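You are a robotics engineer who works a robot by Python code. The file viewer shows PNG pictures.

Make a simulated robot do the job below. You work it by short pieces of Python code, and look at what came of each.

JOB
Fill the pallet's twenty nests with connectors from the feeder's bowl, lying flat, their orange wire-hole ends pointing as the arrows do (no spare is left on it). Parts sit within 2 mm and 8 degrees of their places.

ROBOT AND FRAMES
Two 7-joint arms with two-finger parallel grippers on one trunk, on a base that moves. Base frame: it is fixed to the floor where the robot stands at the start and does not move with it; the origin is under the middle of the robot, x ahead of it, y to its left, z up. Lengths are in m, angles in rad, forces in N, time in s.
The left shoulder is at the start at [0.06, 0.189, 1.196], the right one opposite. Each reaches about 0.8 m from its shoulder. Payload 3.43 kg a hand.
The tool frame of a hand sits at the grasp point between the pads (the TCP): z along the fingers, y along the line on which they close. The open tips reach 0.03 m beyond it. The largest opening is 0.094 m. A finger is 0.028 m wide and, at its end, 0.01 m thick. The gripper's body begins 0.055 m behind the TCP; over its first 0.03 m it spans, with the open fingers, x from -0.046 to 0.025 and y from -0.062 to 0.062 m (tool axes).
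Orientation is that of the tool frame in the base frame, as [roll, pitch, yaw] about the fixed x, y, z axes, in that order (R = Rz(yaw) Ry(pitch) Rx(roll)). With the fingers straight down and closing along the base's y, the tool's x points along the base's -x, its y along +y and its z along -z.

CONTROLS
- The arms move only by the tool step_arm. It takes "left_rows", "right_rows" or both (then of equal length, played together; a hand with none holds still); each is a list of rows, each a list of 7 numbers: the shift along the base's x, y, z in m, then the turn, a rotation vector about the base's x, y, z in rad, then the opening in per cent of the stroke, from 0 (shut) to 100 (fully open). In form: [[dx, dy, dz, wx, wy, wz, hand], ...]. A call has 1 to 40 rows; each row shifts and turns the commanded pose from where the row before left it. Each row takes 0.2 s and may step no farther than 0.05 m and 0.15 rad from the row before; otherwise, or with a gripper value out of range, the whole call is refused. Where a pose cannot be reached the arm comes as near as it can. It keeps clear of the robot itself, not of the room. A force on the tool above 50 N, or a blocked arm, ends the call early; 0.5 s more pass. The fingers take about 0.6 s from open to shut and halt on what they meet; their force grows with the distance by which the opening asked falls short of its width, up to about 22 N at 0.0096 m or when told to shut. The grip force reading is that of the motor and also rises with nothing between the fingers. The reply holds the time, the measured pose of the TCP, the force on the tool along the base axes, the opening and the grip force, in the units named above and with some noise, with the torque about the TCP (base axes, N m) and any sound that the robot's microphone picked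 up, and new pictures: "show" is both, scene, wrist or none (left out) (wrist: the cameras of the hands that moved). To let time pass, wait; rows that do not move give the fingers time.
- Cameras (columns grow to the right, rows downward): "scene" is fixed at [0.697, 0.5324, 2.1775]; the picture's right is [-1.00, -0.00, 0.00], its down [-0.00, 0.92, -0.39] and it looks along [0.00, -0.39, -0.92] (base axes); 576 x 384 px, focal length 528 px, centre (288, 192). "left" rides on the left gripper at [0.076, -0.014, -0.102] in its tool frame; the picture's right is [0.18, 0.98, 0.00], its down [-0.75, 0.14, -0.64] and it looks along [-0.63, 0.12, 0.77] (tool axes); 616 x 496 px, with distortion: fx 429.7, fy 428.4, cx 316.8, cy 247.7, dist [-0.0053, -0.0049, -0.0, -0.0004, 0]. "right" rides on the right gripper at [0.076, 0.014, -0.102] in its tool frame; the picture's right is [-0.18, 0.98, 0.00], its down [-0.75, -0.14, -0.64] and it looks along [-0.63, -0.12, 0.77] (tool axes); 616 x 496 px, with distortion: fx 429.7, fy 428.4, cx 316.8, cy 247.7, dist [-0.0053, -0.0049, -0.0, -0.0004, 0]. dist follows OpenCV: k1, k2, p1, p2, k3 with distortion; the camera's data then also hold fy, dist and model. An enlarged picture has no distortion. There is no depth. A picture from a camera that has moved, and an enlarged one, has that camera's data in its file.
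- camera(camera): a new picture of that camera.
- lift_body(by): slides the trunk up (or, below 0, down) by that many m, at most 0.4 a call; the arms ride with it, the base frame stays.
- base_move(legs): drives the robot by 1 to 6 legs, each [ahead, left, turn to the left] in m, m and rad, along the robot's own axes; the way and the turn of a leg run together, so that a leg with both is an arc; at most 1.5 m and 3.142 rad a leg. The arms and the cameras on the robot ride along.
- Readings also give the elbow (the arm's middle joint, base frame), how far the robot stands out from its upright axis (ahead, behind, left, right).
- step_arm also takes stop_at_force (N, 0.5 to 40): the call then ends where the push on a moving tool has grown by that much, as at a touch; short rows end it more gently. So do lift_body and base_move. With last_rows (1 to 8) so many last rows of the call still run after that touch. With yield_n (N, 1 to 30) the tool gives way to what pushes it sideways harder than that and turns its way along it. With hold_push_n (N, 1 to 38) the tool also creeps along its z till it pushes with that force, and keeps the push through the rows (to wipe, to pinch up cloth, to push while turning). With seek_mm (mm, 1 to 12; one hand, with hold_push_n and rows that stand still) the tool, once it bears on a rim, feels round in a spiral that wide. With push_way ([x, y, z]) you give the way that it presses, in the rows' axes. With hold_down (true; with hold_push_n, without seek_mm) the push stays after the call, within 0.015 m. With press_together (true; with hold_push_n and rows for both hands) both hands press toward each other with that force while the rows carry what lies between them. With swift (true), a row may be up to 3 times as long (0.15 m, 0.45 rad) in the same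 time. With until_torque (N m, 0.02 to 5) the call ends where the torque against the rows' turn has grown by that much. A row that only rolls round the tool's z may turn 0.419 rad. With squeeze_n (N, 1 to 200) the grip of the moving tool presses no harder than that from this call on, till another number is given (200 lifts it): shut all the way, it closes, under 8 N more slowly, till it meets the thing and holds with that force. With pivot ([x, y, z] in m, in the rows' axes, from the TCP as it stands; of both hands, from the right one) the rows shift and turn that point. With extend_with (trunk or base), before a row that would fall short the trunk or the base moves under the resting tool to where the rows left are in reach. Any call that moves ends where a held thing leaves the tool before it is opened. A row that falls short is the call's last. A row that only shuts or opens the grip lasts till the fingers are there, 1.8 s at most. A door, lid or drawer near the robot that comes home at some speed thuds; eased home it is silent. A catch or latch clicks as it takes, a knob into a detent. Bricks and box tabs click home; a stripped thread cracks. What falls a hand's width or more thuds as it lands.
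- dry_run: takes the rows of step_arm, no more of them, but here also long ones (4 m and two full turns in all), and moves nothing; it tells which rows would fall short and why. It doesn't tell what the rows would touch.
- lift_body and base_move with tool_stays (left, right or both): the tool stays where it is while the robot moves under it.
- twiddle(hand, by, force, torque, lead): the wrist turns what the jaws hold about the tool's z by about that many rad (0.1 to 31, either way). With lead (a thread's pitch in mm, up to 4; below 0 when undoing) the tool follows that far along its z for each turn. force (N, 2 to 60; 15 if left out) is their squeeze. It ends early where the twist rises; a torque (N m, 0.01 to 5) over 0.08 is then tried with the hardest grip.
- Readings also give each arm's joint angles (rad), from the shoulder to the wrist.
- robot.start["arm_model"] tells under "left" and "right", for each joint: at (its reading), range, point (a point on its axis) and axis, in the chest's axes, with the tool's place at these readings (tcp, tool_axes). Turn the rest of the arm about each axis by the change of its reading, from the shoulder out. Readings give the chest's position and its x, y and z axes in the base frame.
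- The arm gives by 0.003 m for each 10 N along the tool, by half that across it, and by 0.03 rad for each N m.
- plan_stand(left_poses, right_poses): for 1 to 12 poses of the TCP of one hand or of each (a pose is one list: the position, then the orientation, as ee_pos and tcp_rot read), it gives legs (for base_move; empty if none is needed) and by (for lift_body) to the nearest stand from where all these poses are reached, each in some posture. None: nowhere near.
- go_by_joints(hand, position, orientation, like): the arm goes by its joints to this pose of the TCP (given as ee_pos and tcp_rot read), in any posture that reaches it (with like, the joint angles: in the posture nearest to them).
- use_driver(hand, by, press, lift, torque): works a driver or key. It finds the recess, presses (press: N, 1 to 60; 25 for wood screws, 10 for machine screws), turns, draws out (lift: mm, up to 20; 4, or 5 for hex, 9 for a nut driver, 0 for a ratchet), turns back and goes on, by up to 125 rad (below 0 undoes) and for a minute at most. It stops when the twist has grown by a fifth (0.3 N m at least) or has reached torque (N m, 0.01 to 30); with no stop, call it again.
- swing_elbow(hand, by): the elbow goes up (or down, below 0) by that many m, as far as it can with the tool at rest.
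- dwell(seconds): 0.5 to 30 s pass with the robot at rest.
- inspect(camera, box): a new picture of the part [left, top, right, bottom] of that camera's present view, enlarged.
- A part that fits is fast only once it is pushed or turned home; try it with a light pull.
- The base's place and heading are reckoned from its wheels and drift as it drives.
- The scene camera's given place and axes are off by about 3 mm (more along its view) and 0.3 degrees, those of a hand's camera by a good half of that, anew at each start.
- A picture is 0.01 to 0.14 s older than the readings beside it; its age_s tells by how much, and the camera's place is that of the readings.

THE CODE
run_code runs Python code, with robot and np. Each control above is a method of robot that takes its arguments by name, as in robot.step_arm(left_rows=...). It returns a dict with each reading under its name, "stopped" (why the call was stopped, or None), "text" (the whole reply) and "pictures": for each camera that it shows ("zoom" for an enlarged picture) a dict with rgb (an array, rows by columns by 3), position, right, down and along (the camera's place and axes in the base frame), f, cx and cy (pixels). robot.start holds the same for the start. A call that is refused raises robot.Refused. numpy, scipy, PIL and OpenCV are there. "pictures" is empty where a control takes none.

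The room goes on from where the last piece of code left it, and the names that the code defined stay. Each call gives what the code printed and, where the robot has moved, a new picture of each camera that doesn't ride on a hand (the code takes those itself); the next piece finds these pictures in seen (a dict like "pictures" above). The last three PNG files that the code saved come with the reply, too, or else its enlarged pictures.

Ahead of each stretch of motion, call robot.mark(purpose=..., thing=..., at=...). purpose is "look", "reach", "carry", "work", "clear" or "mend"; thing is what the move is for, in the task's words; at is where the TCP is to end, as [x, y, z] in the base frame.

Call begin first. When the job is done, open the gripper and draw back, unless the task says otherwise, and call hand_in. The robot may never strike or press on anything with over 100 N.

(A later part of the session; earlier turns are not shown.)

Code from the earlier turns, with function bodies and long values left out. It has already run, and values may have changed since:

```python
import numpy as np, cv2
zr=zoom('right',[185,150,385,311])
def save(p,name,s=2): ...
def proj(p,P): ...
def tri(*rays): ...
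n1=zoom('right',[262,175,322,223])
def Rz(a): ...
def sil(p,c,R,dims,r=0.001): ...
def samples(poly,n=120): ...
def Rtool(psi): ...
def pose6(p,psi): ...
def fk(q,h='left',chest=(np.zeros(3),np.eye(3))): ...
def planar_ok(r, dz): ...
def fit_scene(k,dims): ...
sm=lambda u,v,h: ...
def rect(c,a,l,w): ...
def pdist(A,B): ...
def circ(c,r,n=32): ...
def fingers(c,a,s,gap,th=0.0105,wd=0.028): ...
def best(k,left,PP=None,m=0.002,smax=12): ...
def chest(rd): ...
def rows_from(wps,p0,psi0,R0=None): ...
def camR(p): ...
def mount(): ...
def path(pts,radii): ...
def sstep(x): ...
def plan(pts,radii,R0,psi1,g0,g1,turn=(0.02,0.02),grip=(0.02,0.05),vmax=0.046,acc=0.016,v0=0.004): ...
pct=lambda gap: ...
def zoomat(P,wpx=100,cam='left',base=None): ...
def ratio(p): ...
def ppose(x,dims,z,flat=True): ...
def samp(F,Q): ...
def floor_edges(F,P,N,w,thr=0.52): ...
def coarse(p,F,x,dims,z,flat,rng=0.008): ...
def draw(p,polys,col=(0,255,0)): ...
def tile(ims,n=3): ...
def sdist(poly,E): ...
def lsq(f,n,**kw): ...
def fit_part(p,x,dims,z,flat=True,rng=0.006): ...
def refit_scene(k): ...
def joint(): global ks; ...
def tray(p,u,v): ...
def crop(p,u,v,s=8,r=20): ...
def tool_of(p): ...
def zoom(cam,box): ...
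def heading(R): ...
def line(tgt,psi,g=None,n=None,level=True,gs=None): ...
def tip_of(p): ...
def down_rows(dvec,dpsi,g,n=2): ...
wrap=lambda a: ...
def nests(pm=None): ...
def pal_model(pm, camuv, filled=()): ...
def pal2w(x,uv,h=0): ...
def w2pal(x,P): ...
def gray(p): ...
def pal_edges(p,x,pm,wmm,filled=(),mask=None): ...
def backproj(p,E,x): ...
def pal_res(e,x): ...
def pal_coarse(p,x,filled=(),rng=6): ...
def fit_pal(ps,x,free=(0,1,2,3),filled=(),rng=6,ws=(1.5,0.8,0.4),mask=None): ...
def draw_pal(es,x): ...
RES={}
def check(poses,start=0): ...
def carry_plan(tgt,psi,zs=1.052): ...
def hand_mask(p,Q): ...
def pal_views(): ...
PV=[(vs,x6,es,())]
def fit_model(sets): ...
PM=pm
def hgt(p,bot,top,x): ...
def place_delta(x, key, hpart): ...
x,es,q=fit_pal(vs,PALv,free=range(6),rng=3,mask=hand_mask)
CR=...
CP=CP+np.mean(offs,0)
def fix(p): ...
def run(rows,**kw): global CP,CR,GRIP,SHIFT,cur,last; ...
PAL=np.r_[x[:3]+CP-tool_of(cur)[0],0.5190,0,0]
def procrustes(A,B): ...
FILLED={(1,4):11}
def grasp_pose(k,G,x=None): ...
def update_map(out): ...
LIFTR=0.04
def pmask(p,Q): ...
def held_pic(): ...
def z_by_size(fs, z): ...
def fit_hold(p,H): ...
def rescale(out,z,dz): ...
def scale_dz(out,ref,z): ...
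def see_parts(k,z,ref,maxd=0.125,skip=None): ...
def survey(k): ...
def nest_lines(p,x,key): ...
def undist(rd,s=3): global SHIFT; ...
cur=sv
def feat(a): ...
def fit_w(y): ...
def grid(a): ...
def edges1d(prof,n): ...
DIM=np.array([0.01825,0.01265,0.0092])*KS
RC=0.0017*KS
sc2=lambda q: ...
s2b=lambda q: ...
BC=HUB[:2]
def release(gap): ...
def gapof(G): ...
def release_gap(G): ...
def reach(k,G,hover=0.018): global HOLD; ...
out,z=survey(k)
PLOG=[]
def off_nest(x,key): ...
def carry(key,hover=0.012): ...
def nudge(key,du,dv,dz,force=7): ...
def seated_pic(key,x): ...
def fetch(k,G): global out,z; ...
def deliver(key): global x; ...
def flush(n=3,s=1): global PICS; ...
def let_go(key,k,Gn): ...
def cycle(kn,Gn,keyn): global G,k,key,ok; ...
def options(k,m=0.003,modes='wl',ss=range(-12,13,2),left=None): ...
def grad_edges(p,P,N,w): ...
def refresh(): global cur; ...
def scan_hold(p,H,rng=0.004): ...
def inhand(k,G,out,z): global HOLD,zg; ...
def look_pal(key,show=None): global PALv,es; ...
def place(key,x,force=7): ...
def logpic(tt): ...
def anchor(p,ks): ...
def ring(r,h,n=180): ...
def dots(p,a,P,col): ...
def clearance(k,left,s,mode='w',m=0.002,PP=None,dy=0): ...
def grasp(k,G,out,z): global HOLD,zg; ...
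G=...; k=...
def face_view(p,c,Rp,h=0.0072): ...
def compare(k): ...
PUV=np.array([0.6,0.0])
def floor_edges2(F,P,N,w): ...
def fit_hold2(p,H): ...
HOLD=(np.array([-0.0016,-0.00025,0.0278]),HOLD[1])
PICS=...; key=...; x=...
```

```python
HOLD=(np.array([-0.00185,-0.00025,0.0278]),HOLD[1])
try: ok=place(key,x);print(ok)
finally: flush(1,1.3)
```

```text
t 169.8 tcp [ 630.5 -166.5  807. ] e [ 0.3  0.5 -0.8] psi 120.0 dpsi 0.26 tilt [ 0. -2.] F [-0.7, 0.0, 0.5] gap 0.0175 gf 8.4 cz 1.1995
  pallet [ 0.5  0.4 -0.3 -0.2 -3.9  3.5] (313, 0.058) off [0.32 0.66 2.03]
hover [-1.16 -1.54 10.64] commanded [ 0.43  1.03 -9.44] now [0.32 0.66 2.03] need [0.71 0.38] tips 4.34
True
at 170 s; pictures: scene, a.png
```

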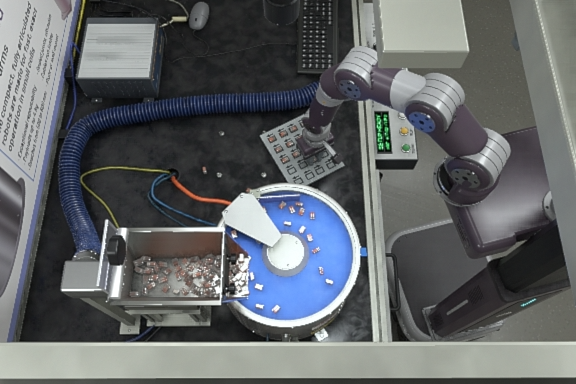

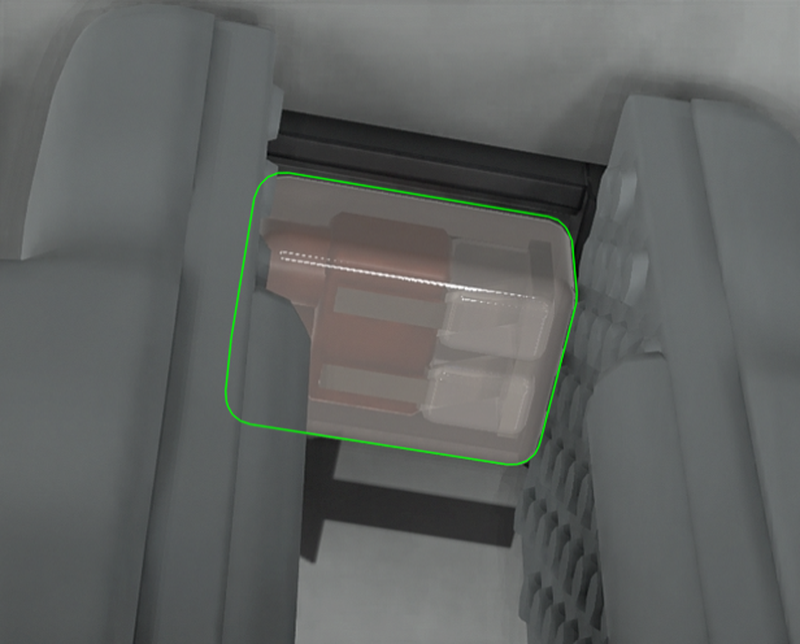

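```python
GAIN=np.array([0.25,0.4]);PUV=np.array([0.7,0.25]);POFF=Rz(PAL[3])@np.r_[PUV,0]/1000;HEXP=np.array([-0.5,-0.3]);BOFF=np.array([0.002,-0.0005,0])
try:
    Gn=dict(mode='l',s=-0.002,m=0.0023,psi=181)
    let_go(key,k,Gn)
    k,G=4,Gn;ok=False;fetch(k,G)
    save(compare(k),'b.png',1)
finally: flush(3,1.0)
```

```text
t 170.3 tcp [ 630.5 -166.5  807. ] e [ 1.1 -2.1 -1.1] psi 120.0 dpsi 0.28 tilt [-1.  0.] F [0.2, 0.2, 0.1] gap 0.0225 gf 0.0 cz 1.1994
  pallet [ 0.4  1.1 -0.4  0.3 -1.2  2.8] (286, 0.055) off [ 0.13 -0.02  1.81]
reach 4 13 rows, clear 26.3 gap 22.6 turn 61
t 173.5 tcp [ 641.2   79.  1010.5] e [1.1 0.2 0.5] psi 181.0 dpsi 0.09 tilt [-2.  2.] F [0.4, 0.0, 0.1] gap 0.0225 gf 0.1 cz 1.2009
survey [4, 33] dz size 0.60 scale 0.31 -> 0.48 res 0.00 floor 962.7 | part 4 [ 1.2 -0.1 -0.3] 120 0.069
clearance 5.3 3 delta [ -0.5   0.2 -12.7] -0.4
t 175.0 tcp [640.6  79.2 997.8] e [0.8 0.5 0.1] psi 180.6 dpsi 0.18 tilt [-2.  3.] F [-0.8, 0.4, 0.2] gap 0.0176 gf 8.6 cz 1.2009
in hand [-1.35  0.   28.31] at prior depth [-1.5  0.  28.6] expected x -1.76 [True, True]
at 175 s; pictures: scene, b.png, a.png
```

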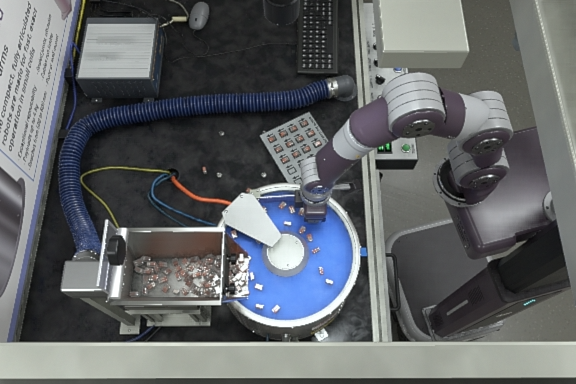

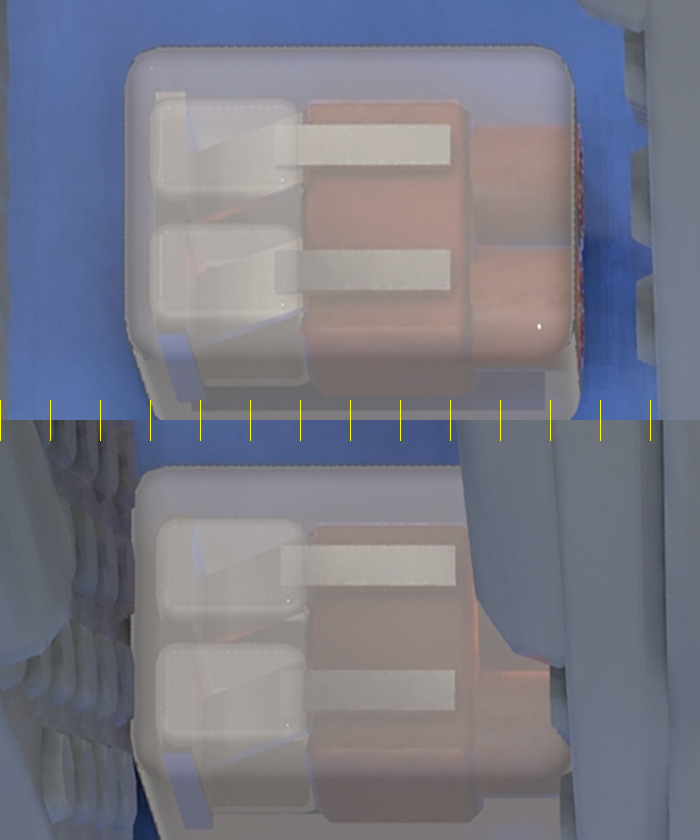

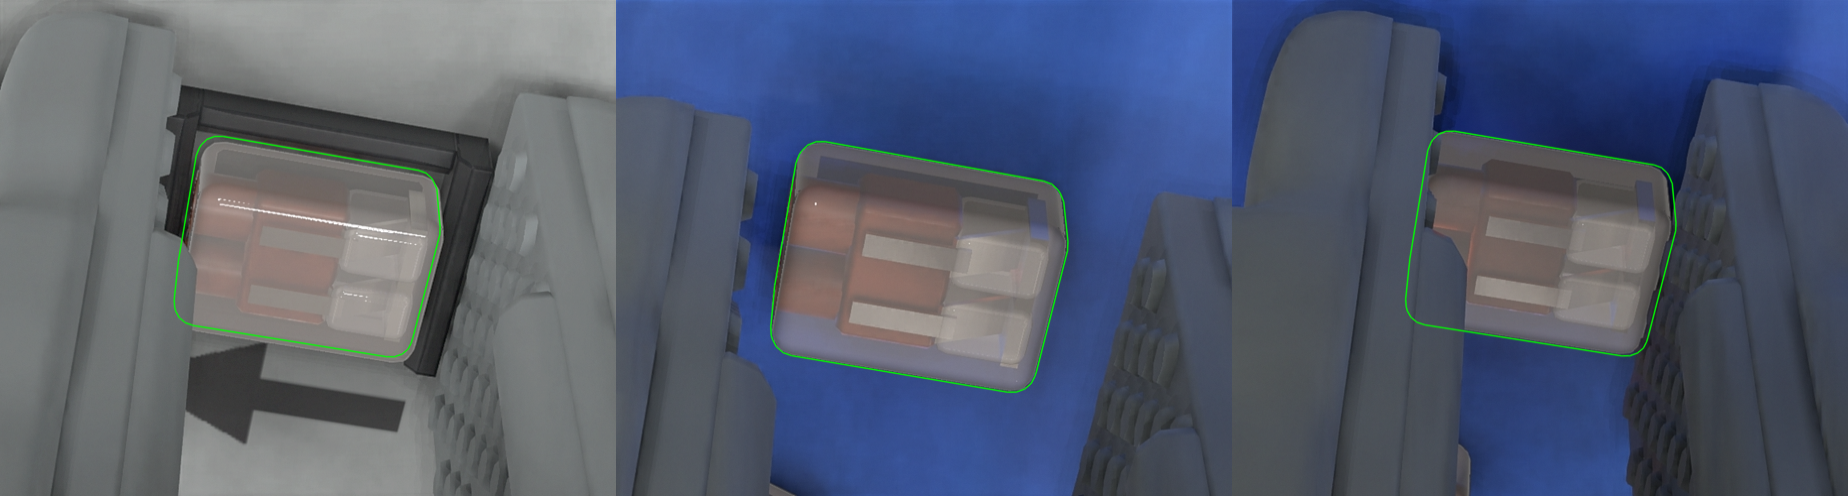

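```python
import inspect as _i
def dry_carry(key):
    a=heading(CR@HOLD[1]);want=PAL[3]+(np.pi if key[0]<2 else 0);psi=heading(CR)+wrap(want-a)
    n=pal2w(PAL,nests()[key],0.0045)-Rtool(psi)@HOLD[0];tgt=n+[0,0,0.012]+POFF
    zs=1.052;a=np.array([CP[0],CP[1],zs+0.014]);b=np.array([tgt[0],tgt[1],zs-0.02]);L=np.linalg.norm((b-a)[:2])
    ss=np.linspace(0,1,100);rr=np.linalg.norm(a[:2]+ss[:,None]*(b-a)[:2]-BC,axis=1);free=L*(1-ss[np.argmax(rr>0.19)])
    rows,poses=plan([CP,a,b,tgt],[(LIFTR,min(0.06,L-free)),(free,b[2]-tgt[2]-0.005)],CR,psi,GRIP,GRIP,turn=(0.045,0.03),grip=None)
    return [(p.round(3).tolist(),round(np.degrees(heading(R))),check([(p,R)])) for p,R in poses]
dc=dry_carry((1,0));print(*dc,sep='\n')
if min(d[2] for d in dc[1:])>14:
    try: key=(1,0);ok=deliver(key)
    finally: flush(1,1.0)
```

```text
([0.641, 0.079, 1.01], 180, np.float64(15.4))
([0.64, 0.078, 1.037], 180, np.float64(14.2))
([0.636, 0.045, 1.058], 178, np.float64(31.2))
([0.63, 0.005, 1.054], 171, np.float64(27.0))
([0.625, -0.031, 1.045], 163, np.float64(18.4))
([0.621, -0.063, 1.028], 155, np.float64(45.9))
([0.617, -0.089, 1.002], 147, np.float64(62.7))
([0.614, -0.107, 0.971], 139, np.float64(49.4))
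([0.613, -0.12, 0.936], 132, np.float64(62.9))
([0.612, -0.128, 0.898], 124, np.float64(73.5))
([0.611, -0.132, 0.856], 120, np.float64(71.6))
([0.611, -0.133, 0.829], 120, np.float64(72.1))
([0.611, -0.133, 0.817], 120, np.float64(72.2))
carry (1, 0) 13 rows, clear 18.4 turn -61
t 178.0 tcp [ 610.9 -132.9  817. ] e [ 0.2 -1.6 -1.2] psi 120.0 dpsi 0.26 tilt [1. 2.] F [-1.2, 0.4, 0.6] gap 0.0176 gf 8.7 cz 1.2004
  pallet [ 0.5  1.  -1.   1.8  3.8  2.2] (136, 0.019) off [-0.06 -0.21 11.4 ]
t 179.1 tcp [ 610.8 -133.   806.7] e [-0.8 -0.   0.4] psi 120.0 dpsi 0.28 tilt [-2.  4.] F [0.4, 0.5, -0.3] gap 0.0176 gf 8.8 cz 1.2003
  pallet [ 0.8  0.7 -0.3  2.   6.1  4.1] (116, 0.013) off [-0.27  0.17  1.86]
hover [-0.06 -0.21 11.4 ] commanded [ -0.11  -0.02 -10.29] now [-0.27  0.17  1.86] need [0.86 0.07] tips 4.74
OK
at 179 s; pictures: scene, a.png
```

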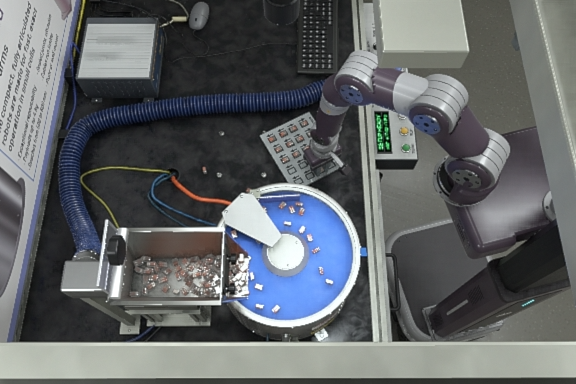

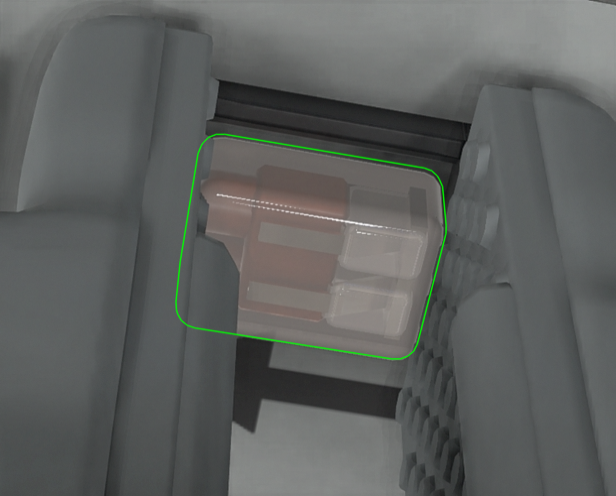

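```python
options(20,m=0.0028,modes='w',ss=range(-8,5,2))
BOFF=np.array([0.003,-0.0003,0]);HEXP=np.array([-0.4,0.0]);PUV=np.array([0.75,0.2]);POFF=Rz(PAL[3])@np.r_[PUV,0]/1000
try: cycle(20,dict(mode='w',s=-0.003,m=0.0029,psi=227),(2,1))
finally: flush(4,0.75)
```

```text
20 47 w -8:9.4(rim) -6:7.9(rim) -4:6.3(rim) -2:4.7(rim) 0:3.1(rim) 2:1.5(rim) 4:-0.1(rim)
t 179.9 tcp [ 610.8 -133.   806.7] e [-0.9 -0.2  0.1] psi 120.0 dpsi 0.3 tilt [-3.  4.] F [0.4, -0.2, 0.5] gap 0.0238 gf 0.0 cz 1.2003
  pallet [ 2.   0.6 -1.1  6.1  3.1 -7.2] (57, 0.012) off [-0.9   0.92  3.04]
Traceback (most recent call last):
  File "code84", line 4, in <module>
    try: cycle(20,dict(mode='w',s=-0.003,m=0.0029,psi=227),(2,1))
         ~~~~~^^^^^^^^^^^^^^^^^^^^^^^^^^^^^^^^^^^^^^^^^^^^^^^^^^^
  File "code53", line 8, in cycle
    let_go(key,k,Gn);k,G=kn,Gn;ok=False;fetch(k,G);key=keyn;ok=deliver(key)
    ~~~~~~^^^^^^^^^^
  File "code53", line 4, in let_go
    release(release_gap(Gn) if Gn else 0.019);FILLED[key]=k;x,_=look_pal(key);PICS.append(seated_pic(key,x))
                                                                ~~~~~~~~^^^^^
  File "code69", line 11, in look_pal
    assert q[0]>60 and q[1]<0.1 and np.abs(x[4:]).max()<0.02
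           ^^^^^^^^^^^^^^^^^^^^^^^^^^^^^^^^^^^^^^^^^^^^^^^^^
AssertionError
at 180 s; pictures: scene, 588_zoom.png, 589_zoom.png, 590_zoom.png
```

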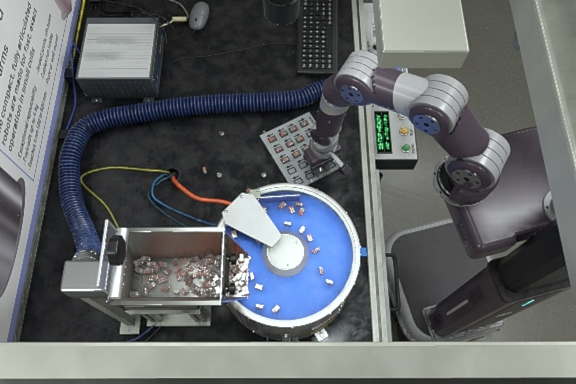

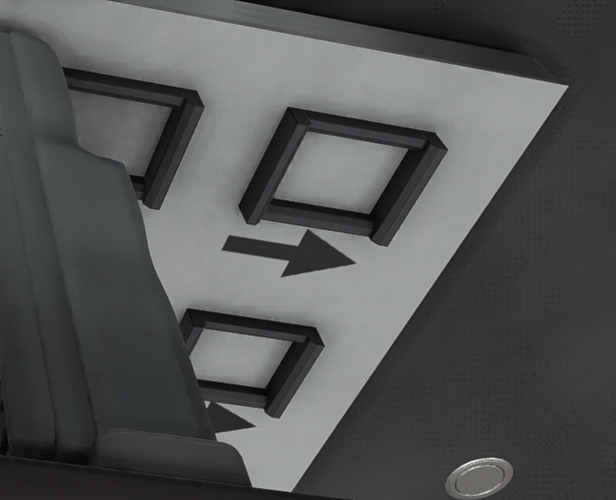

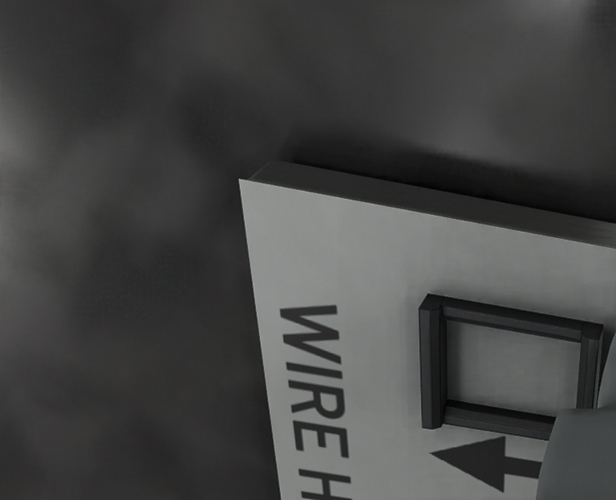

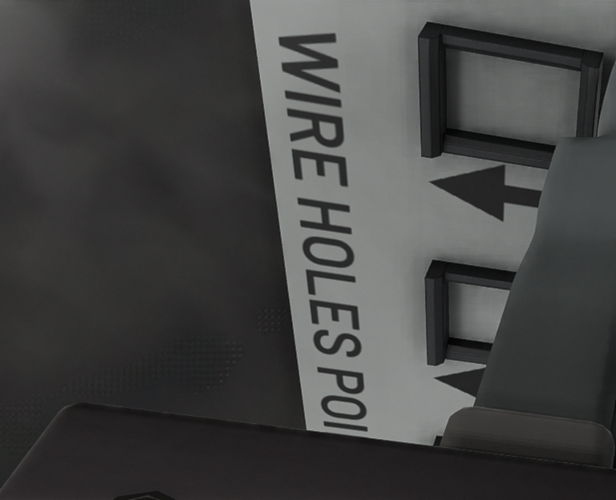

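```python
xz,_,_=fit_pal([zr,n1],RES['zr'][0],free=range(6),rng=0)
print(backproj(zr,np.array([(683,111),(61,593),(531,950),(1142,580)])/2,xz))
p=PV[0][0][2];xx,_,_=fit_pal(PV[0][0],PV[0][1],free=range(6),rng=0)
OUT=dict(u0=-93.,u1=78.,v0=-110.,v1=100.)
_pal_model=pal_model
def pal_model(pm,camuv,filled=()):
    P,N,T=_pal_model(pm,camuv,filled);A=[];B=[]
    for s in np.arange(OUT['v0']+4,OUT['v1']-3,4.): A+=[[OUT['u0'],s],[OUT['u1'],s]];B+=[[1,0],[-1,0]]
    for s in np.arange(OUT['u0']+4,OUT['u1']-3,4.): A+=[[s,OUT['v0']],[s,OUT['v1']]];B+=[[0,1],[0,-1]]
    return np.vstack([P,A]),np.vstack([N,B]),np.vstack([T,[[9,9,3]]*len(A)])
for it in range(2):
    rs={}
    for ps,x_ in (([zr],xz),(PV[0][0],xx)):
        for p in ps:
            e=pal_edges(p,x_,PM,1.5);rr=pal_res(e,x_);m=e['T'][:,2]==3
            for nm,nv in (('u0',(1,0)),('u1',(-1,0)),('v0',(0,1)),('v1',(0,-1))):
                mm=m&(e['N']==nv).all(1)
                if mm.sum()>5: rs.setdefault(nm,[]).append(round(float(np.median(rr[mm])*sum(nv)),2))
    print(rs)
    for nm in rs: OUT[nm]+=float(np.median(rs[nm]))
print(OUT)
x,o=look_pal(key);PICS+=draw_pal(es,x)+[seated_pic(key,x)];flush(3,1.0)
```

```text
[[ -89.8997  100.1024]
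 [ -88.12   -109.8213]
 [  81.6076 -110.1298]
 [  81.5247  100.1968]]
{'v0': [-0.06, -0.0], 'v1': [0.06, 0.0]}
{'v0': [-0.0, 0.06], 'v1': [0.0, -0.06]}
{'u0': -93.0, 'u1': 78.0, 'v0': -110.0, 'v1': 100.0}
  pallet [ 0.9  0.8 -0.4  1.9  6.2  3.5] (139, 0.011) off [-0.45  0.23  1.63]
at 180 s; pictures: a.png
```

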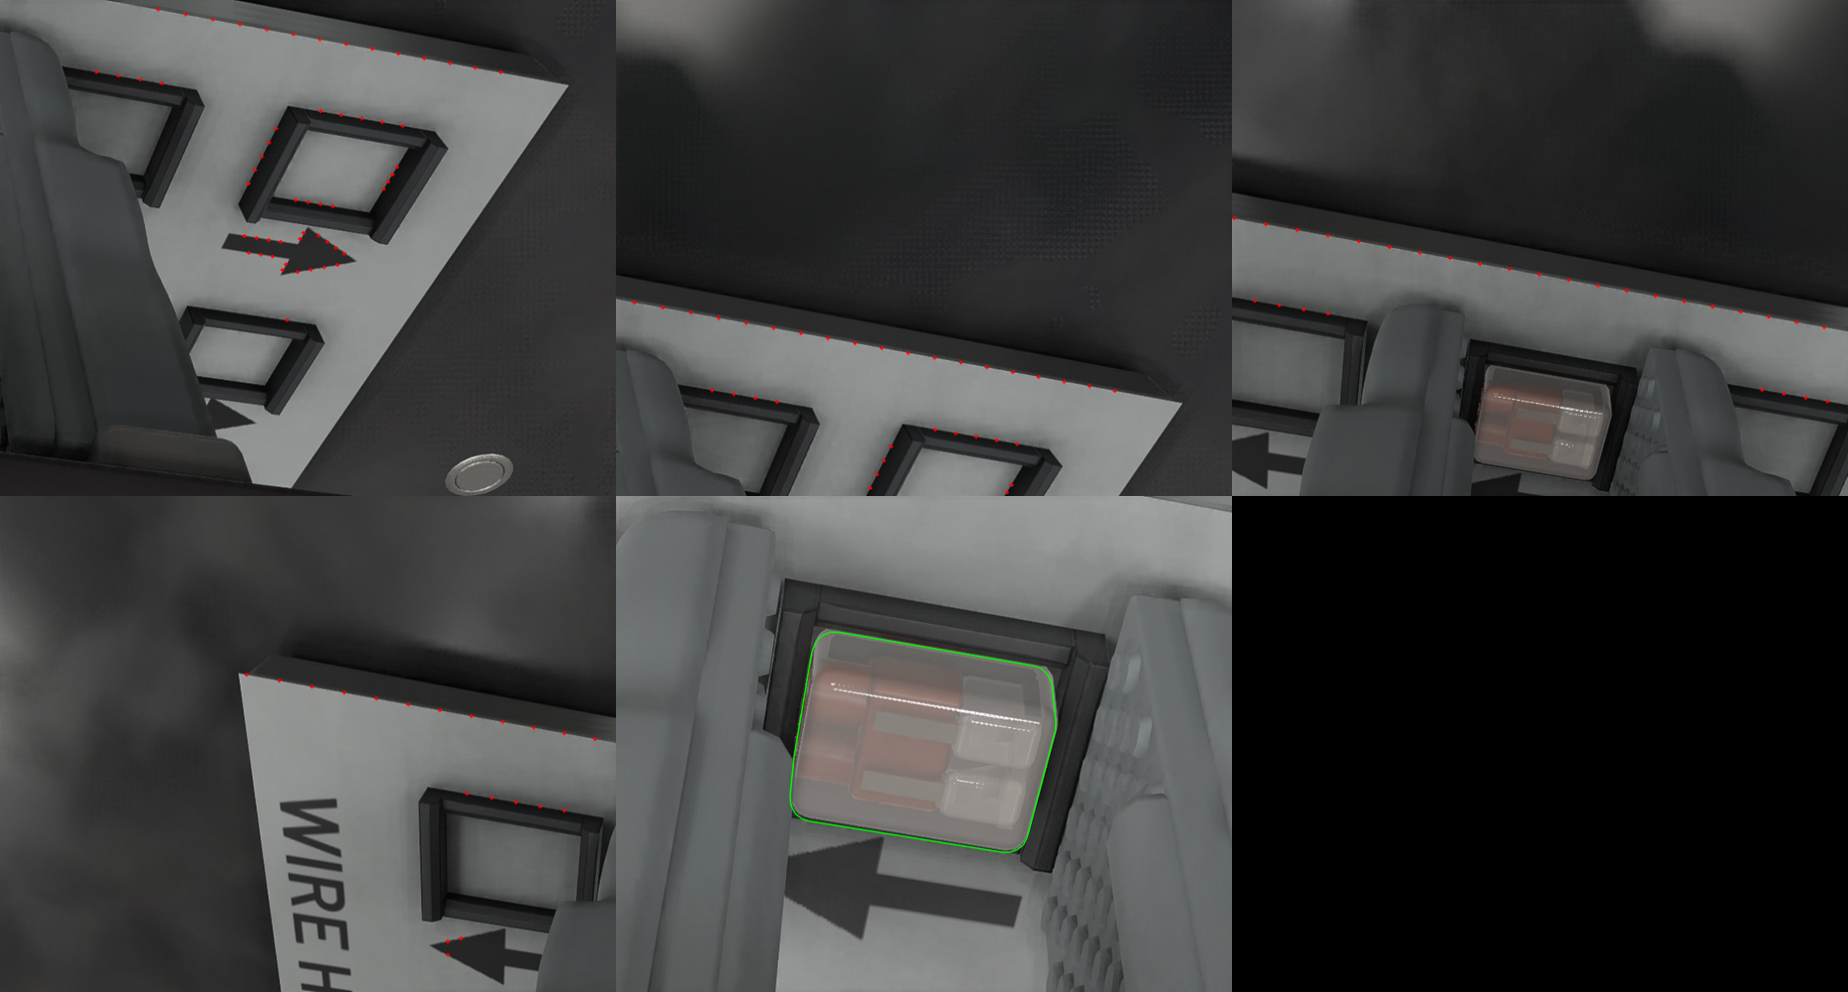

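```python
OUT.update(u0=-89.9,u1=81.6)
for it in range(2):
    rs={}
    for ps,x_ in (([zr],xz),(PV[0][0],xx),([e['p'] for e in es],x)):
        for p in ps:
            e=pal_edges(p,x_,PM,1.0);rr=pal_res(e,x_);m=e['T'][:,2]==3
            for nm,nv in (('u0',(1,0)),('u1',(-1,0))):
                mm=m&(e['N']==nv).all(1)
                if mm.sum()>5: rs.setdefault(nm,[]).append(round(float(np.median(rr[mm])*sum(nv)),2))
    print(rs)
    for nm in rs: OUT[nm]+=float(np.median(rs[nm]))
print(OUT)
try:
    k,G=20,dict(mode='w',s=-0.003,m=0.0029,psi=227);ok=False;fetch(k,G);key=(2,1);ok=deliver(key)
finally: flush(3,1.0)
```

```text
{'u0': [-0.06, -0.19], 'u1': [0.44, 0.41, 0.44]}
{'u0': [0.06, -0.06], 'u1': [-0.0, -0.03, -0.0]}
{'u0': -90.025, 'u1': 82.03999999999999, 'v0': -110.0, 'v1': 100.0}
reach 20 20 rows, clear 14.1 gap 18.2 turn 108
t 184.9 tcp [ 724.4  304.2 1010.5] e [-0.4 -0.2 -1.3] psi 227.7 dpsi 0.24 tilt [-2.  1.] F [-0.1, 0.3, 0.3] gap 0.0185 gf 0.0 cz 1.2007
survey [15, 20, 37] dz size 0.18 scale 0.26 -> 0.19 res 0.10 floor 963.4 | part 20 [ 0.6  0.2 -0.5] 120 0.094
clearance 5.3 rim delta [ -1.9   0.4 -12.4] -0.7
t 186.7 tcp [722.4 304.6 998.1] e [-0.4 -0.   0.4] psi 227.1 dpsi 0.32 tilt [-3.  0.] F [0.9, -1.0, -0.1] gap 0.012 gf 9.0 cz 1.2007
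in hand [-3.02  0.   29.09] at prior depth [-2.78  0.   28.6 ] expected x -2.81 [True, True]
carry (2, 1) 17 rows, clear 12.5 turn -17
t 191.2 tcp [ 658.1 -153.3  817.6] e [ 1.3 -2.4  0.4] psi 210.0 dpsi 0.21 tilt [0. 2.] F [-0.5, 0.5, 0.1] gap 0.012 gf 8.9 cz 1.2001
  pallet [-1.3  2.8  1.2  0.3 -0.4 -0.1] (280, 0.034) off [ 0.54 -2.84 11.2 ]
t 192.4 tcp [ 657.  -151.7  806.8] e [-0.2 -0.6 -3.3] psi 209.9 dpsi 0.2 tilt [-0.  1.] F [0.7, -1.7, 0.5] gap 0.012 gf 8.8 cz 1.2001
  pallet [-0.1  2.  -2.6  0.1 -3.1  1.1] (319, 0.03) off [-0.39  0.43  0.63]
hover [ 0.54 -2.84 11.2 ] commanded [ -0.24   1.94 -10.8 ] now [-0.39  0.43  0.63] need [0.91 1.72] tips 4.09
OK
at 192 s; pictures: scene, a.png
```

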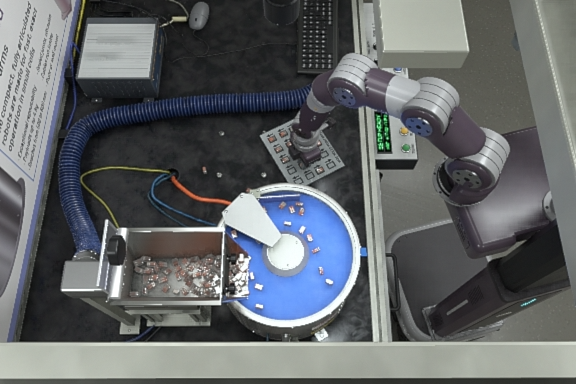

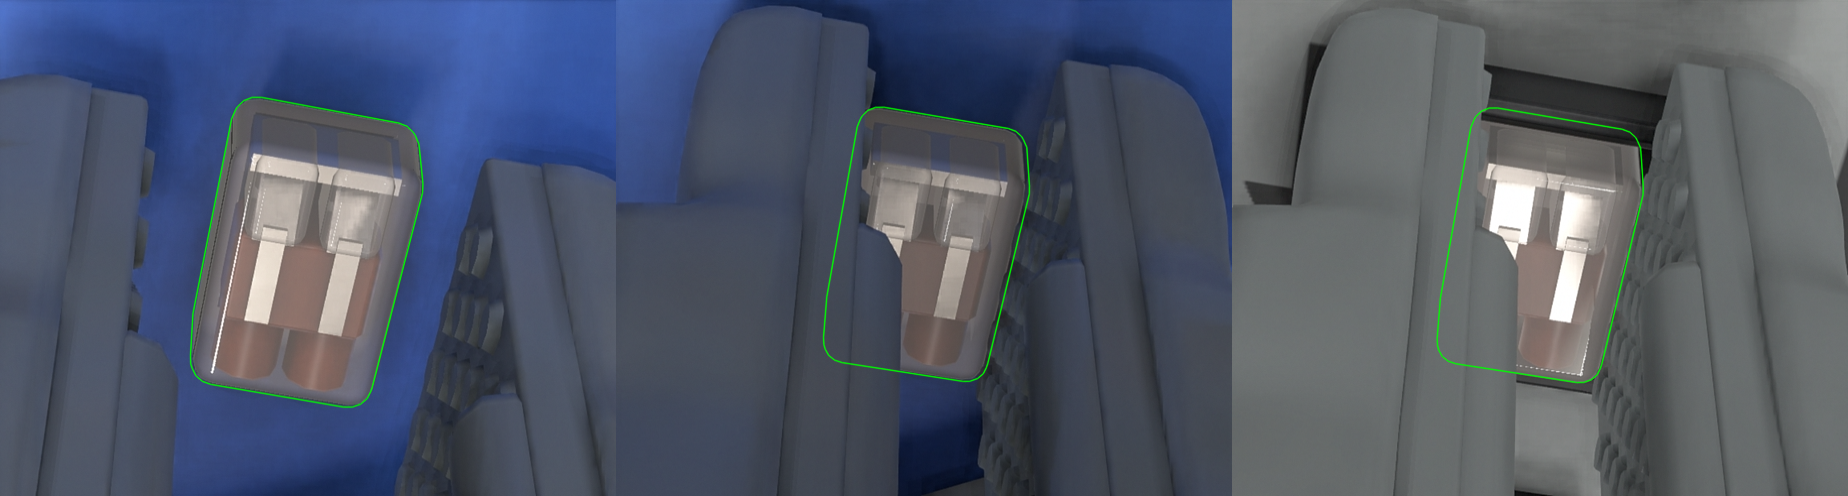

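```python
options(7,m=0.0022,modes='l',ss=range(-14,-8,1))
BOFF=np.array([0.001,0.0005,0]);PUV=np.array([0.85,0.9]);POFF=Rz(PAL[3])@np.r_[PUV,0]/1000;HEXP=np.array([-0.1,-0.4]);GAIN=np.array([0.3,0.55])
try:
    Gn=dict(mode='l',s=-0.0118,m=0.0022,psi=196)
    release(0.018);FILLED[key]=k;x,_=look_pal(key);PICS.append(seated_pic(key,x))
    k,G=7,Gn;ok=False;reach(k,G,hover=0.02);out,z=survey(k);f=out[k];PICS.append(draw(f['p'],[sil(f['p'],*ppose(f['x'],DIM,z),RC)]))
    save(cur,'b.png',2)
finally: flush(2,1.0)
```

```text
7 286 l -14:4.1(6) -13:3.4(6) -12:2.7(6) -11:2.0(6) -10:1.2(6) -9:0.5(6)
t 192.9 tcp [ 657.  -151.7  806.8] e [-0.4 -0.4 -0.8] psi 209.9 dpsi 0.17 tilt [1. 0.] F [0.6, -0.3, 0.7] gap 0.0179 gf 0.0 cz 1.2001
  pallet [ 0.3  1.7  0.1 -0.4 -4.  -1.5] (334, 0.054) off [-0.63  0.79  0.46]
reach 7 14 rows, clear 16.9 gap 22.4 turn -14
t 196.2 tcp [ 637.3  133.9 1012.5] e [0.3 2.7 1.1] psi 196.4 dpsi 0.35 tilt [1. 0.] F [0.2, -0.8, -0.3] gap 0.0217 gf 0.1 cz 1.1999
survey [1, 2, 3, 7, 31, 34] dz size -0.74 scale -0.69 -> -0.68 res 0.16 floor 961.3 | part 7 [ 0.9 -1.1 -0.5] 87 0.024
at 196 s; pictures: scene, b.png, a.png
```

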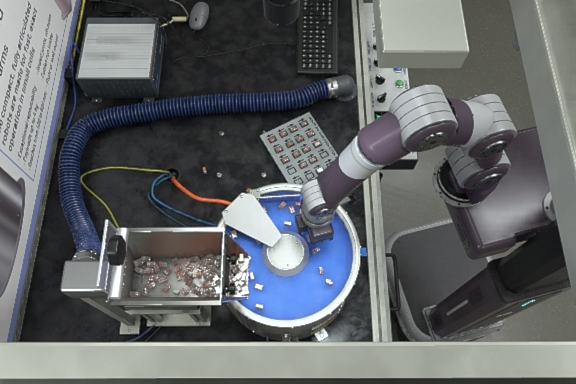

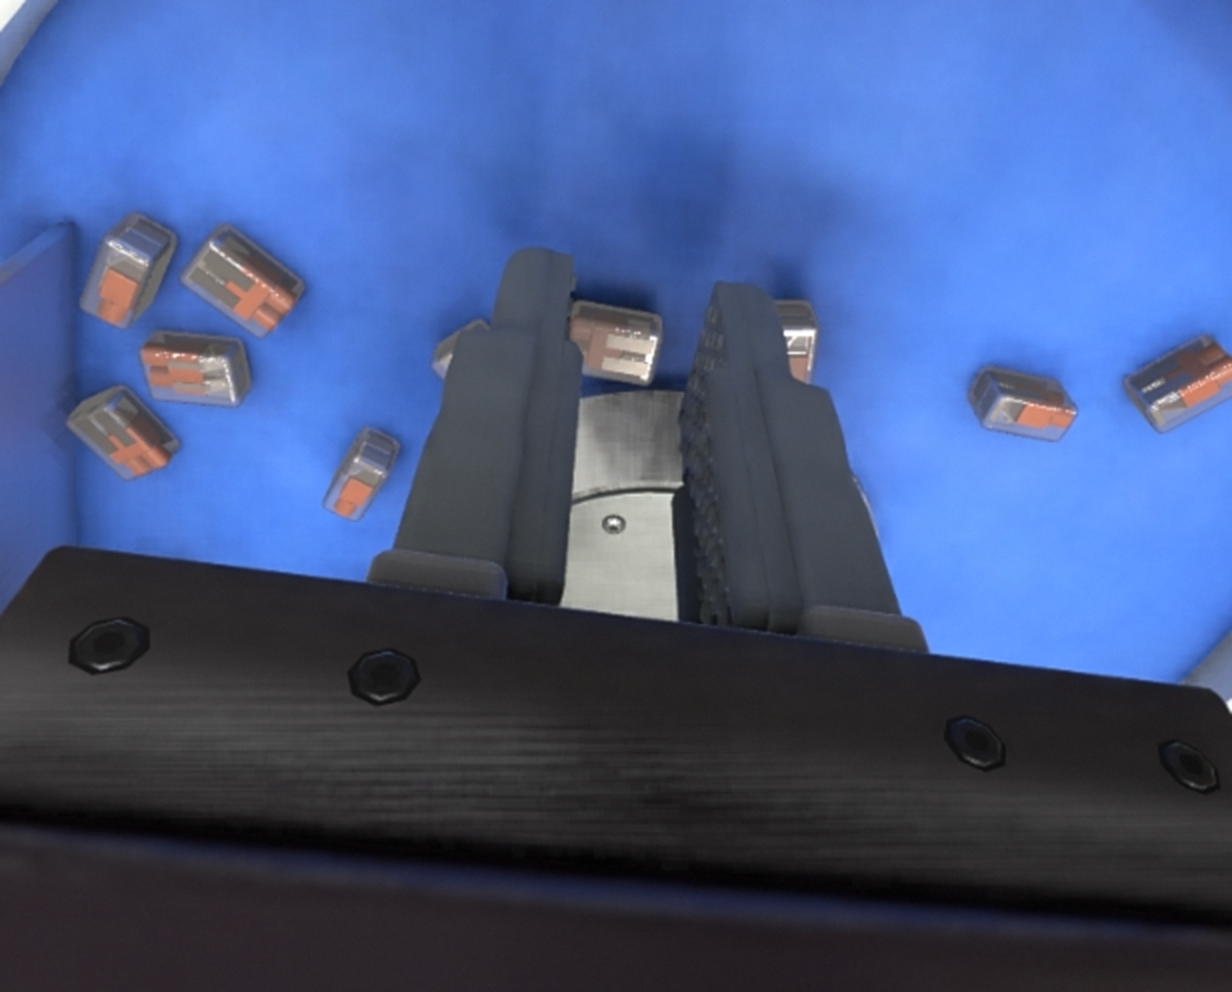

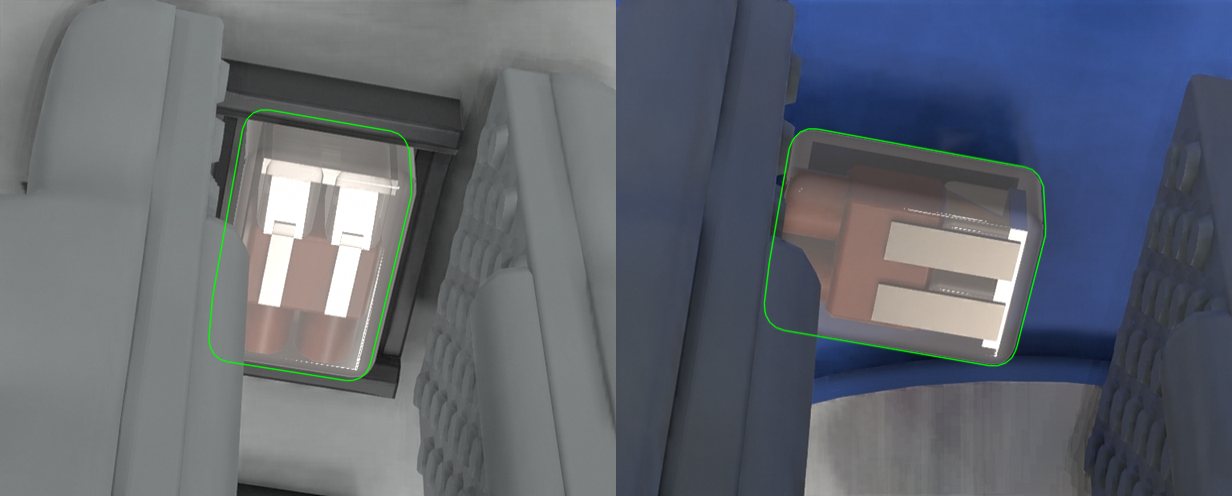

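```python
try: grasp(k,G,out,z);save(compare(k),'b.png',1)
finally: flush(1,1.5)
```

```text
clearance 2.9 6 delta [ -0.1  -1.1 -15.5] -0.9
t 198.4 tcp [637.2 132.8 997. ] e [-0.7 -0.5 -0.9] psi 195.5 dpsi 0.32 tilt [-4. -1.] F [0.1, -1.1, 0.0] gap 0.0176 gf 7.7 cz 1.1999
in hand [-11.91   0.    27.84] at prior depth [-12.36   0.    28.6 ] expected x -11.80 [True, True]
at 198 s; pictures: scene, b.png, a.png
```

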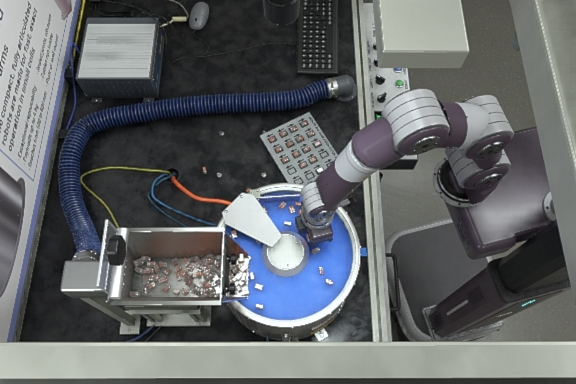

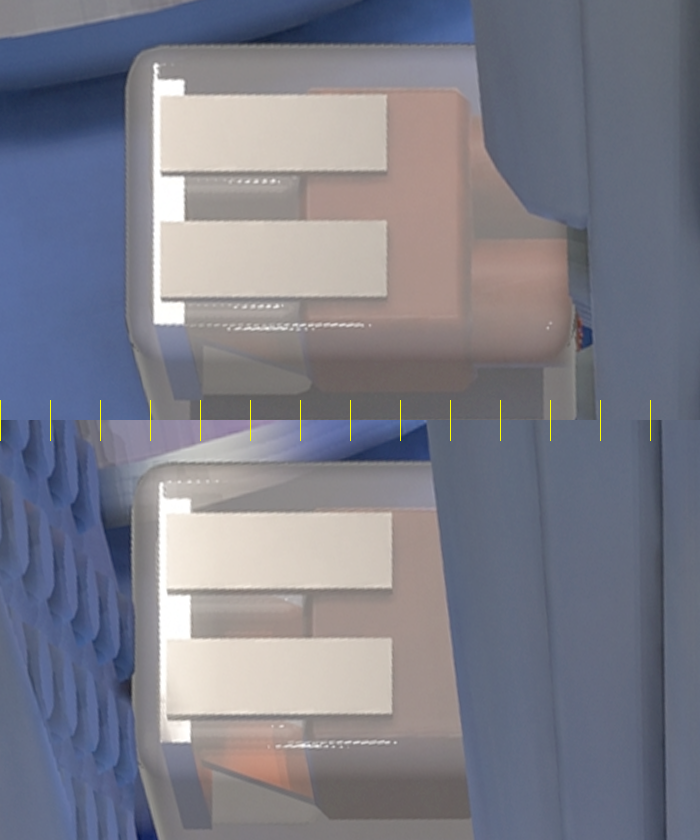

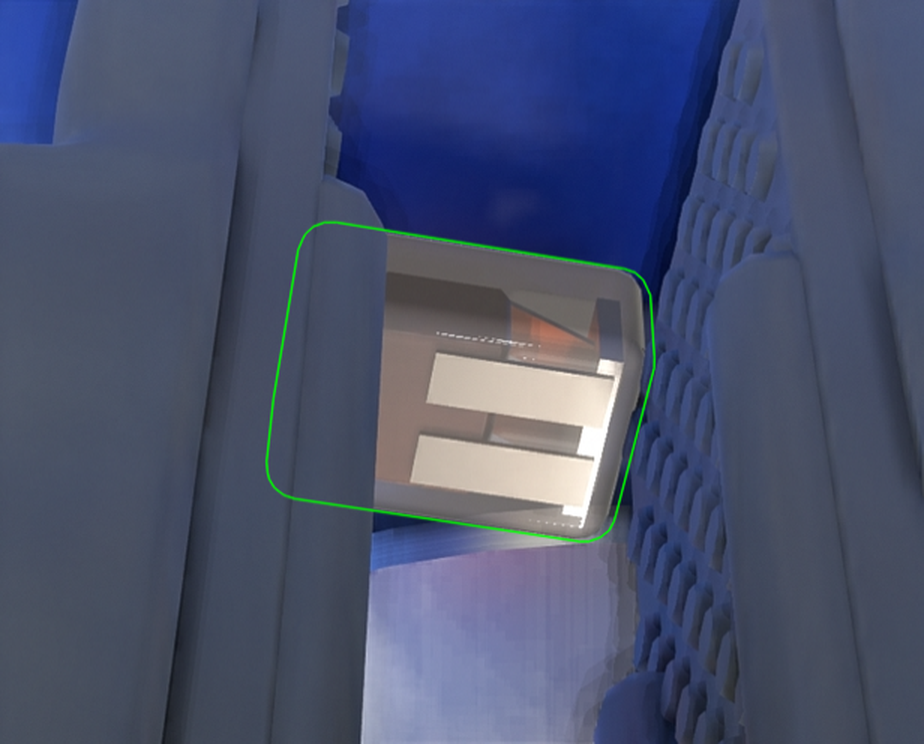

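```python
try: key=(0,1);ok=deliver(key)
finally: flush(1,1.0)
```

```text
carry (0, 1) 15 rows, clear 21.5 turn -75
t 202.6 tcp [ 592.2 -176.6  816.7] e [ 2.1  1.1 -0.2] psi 120.3 dpsi 0.59 tilt [4. 2.] F [0.1, 0.3, -0.4] gap 0.0176 gf 8.7 cz 1.1991
  pallet [-1.4 -0.4 -0.2  0.8  0.4  1.8] (361, 0.055) off [ 2.48  0.59 11.91]
t 203.5 tcp [ 591.3 -177.8  806.6] e [ 2.2  0.9 -0.8] psi 119.3 dpsi 0.09 tilt [2. 5.] F [0.4, -0.2, -0.5] gap 0.0176 gf 7.5 cz 1.1991
  pallet [-0.3 -0.2 -1.1  0.7  0.7 -0.1] (318, 0.056) off [-0.16  0.57  2.14]
hover [ 2.48  0.59 11.91] commanded [ -1.43  -0.54 -10.11] now [-0.16  0.57  2.14] need [-0.42 -0.21] tips 4.70
OK
at 204 s; pictures: scene, a.png
```

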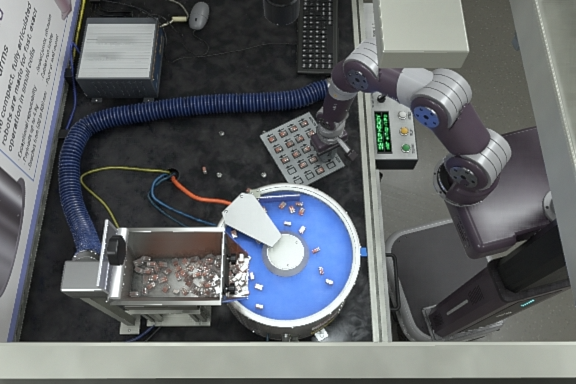

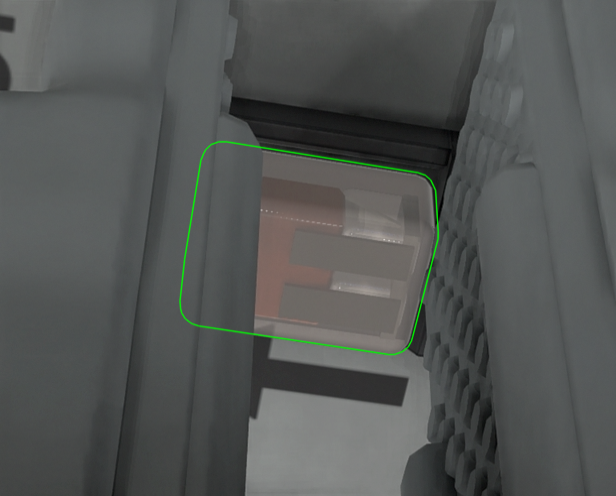

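```python
options(6,m=0.0029,modes='w',ss=range(-8,3,1))
BOFF=np.array([0.001,-0.0005,0]);PUV=np.array([0.4,0.5]);POFF=Rz(PAL[3])@np.r_[PUV,0]/1000;HEXP=np.array([0.0,-0.2]);GAIN=np.array([0.35,0.55])
try:
    Gn=dict(mode='w',s=-0.0045,m=0.0029,psi=241)
    let_go(key,k,Gn);k,G=6,Gn;ok=False;reach(k,G,hover=0.02);out,z=survey(k);f=out[k];PICS.append(draw(f['p'],[sil(f['p'],*ppose(f['x'],DIM,z),RC)]))
    grasp(k,G,out,z);print(min(d[2] for d in dry_carry((2,0))[1:]))
finally: flush(3,1.0)
```

```text
6 61 w -8:8.4(32) -7:7.9(hub) -6:6.9(hub) -5:5.9(hub) -4:4.9(hub) -3:3.9(hub) -2:2.9(hub) -1:1.9(hub) 0:0.9(hub) 1:-0.1(hub) 2:-1.1(hub)
t 204.1 tcp [ 591.3 -177.8  806.6] e [ 2.2  1.3 -0.9] psi 119.3 dpsi 0.1 tilt [1. 6.] F [-0.5, 0.4, -0.4] gap 0.0237 gf 0.1 cz 1.1991
  pallet [-0.4 -0.5 -1.1  0.8  1.   0.2] (295, 0.048) off [0.05 0.81 1.99]
reach 6 21 rows, clear 21.8 gap 18.2 turn 122
t 208.7 tcp [ 664.5  111.9 1012.5] e [-0.6 -0.5 -0.6] psi 240.8 dpsi 0.06 tilt [-7.  4.] F [-0.1, -0.4, -0.2] gap 0.0182 gf 0.0 cz 1.1992
survey [1, 2, 3, 6] dz size -0.17 scale -0.64 -> -0.27 res 0.03 floor 962.5 | part 6 [ 0.7  0.9 -0.4] 111 0.03
clearance 5.5 hub delta [ -0.1   0.9 -14.8] -0.4
t 210.2 tcp [664.4 112.9 997.7] e [-0.7  0.7 -0.1] psi 240.7 dpsi 0.37 tilt [-6.  2.] F [0.0, 0.2, 0.3] gap 0.0122 gf 7.0 cz 1.1992
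in hand [-3.67  0.   29.9 ] at prior depth [-3.02  0.   28.6 ] expected x -4.87 [True, True]
14.9
at 210 s; pictures: scene, a.png
```

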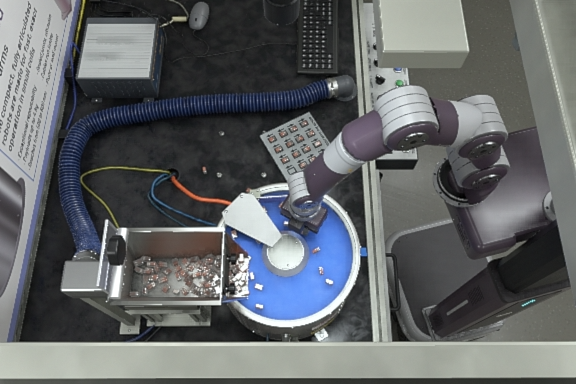

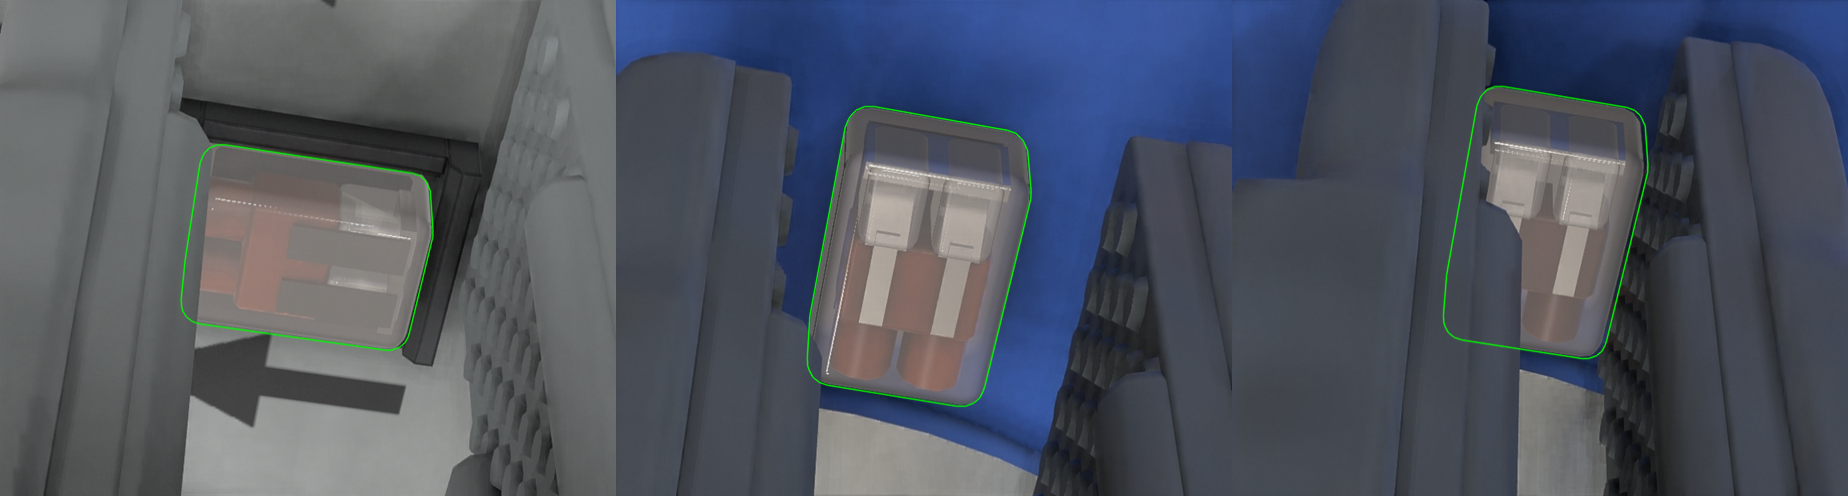

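```python
ZEND=0.8063+max(0,HOLD[0][2]-0.029)
try: key=(2,0);ok=deliver(key)
finally: flush(1,1.0)
```

```text
carry (2, 0) 13 rows, clear 14.9 turn -31
t 213.2 tcp [ 637.4 -118.8  818.2] e [-1.9  0.9 -0.2] psi 210.0 dpsi 0.24 tilt [-2.  7.] F [0.2, 0.0, 0.7] gap 0.0121 gf 8.4 cz 1.1993
  pallet [ 1.  -0.7  0.2 -0.7 -2.3  0.1] (271, 0.051) off [-0.11  1.84 11.81]
t 214.3 tcp [ 638.1 -119.9  807. ] e [-1.9 -0.1 -0.5] psi 210.0 dpsi 0.3 tilt [0. 7.] F [-0.4, 1.4, 0.5] gap 0.0121 gf 8.6 cz 1.1992
  pallet [ 0.7  0.   0.2  0.1 -2.1 -1.1] (260, 0.058) off [-0.07 -0.36  0.34]
hover [-0.11  1.84 11.81] commanded [  0.03  -1.37 -11.22] now [-0.07 -0.36  0.34] need [ 0.5  -0.51] tips 4.41
OK
at 214 s; pictures: scene, a.png
```

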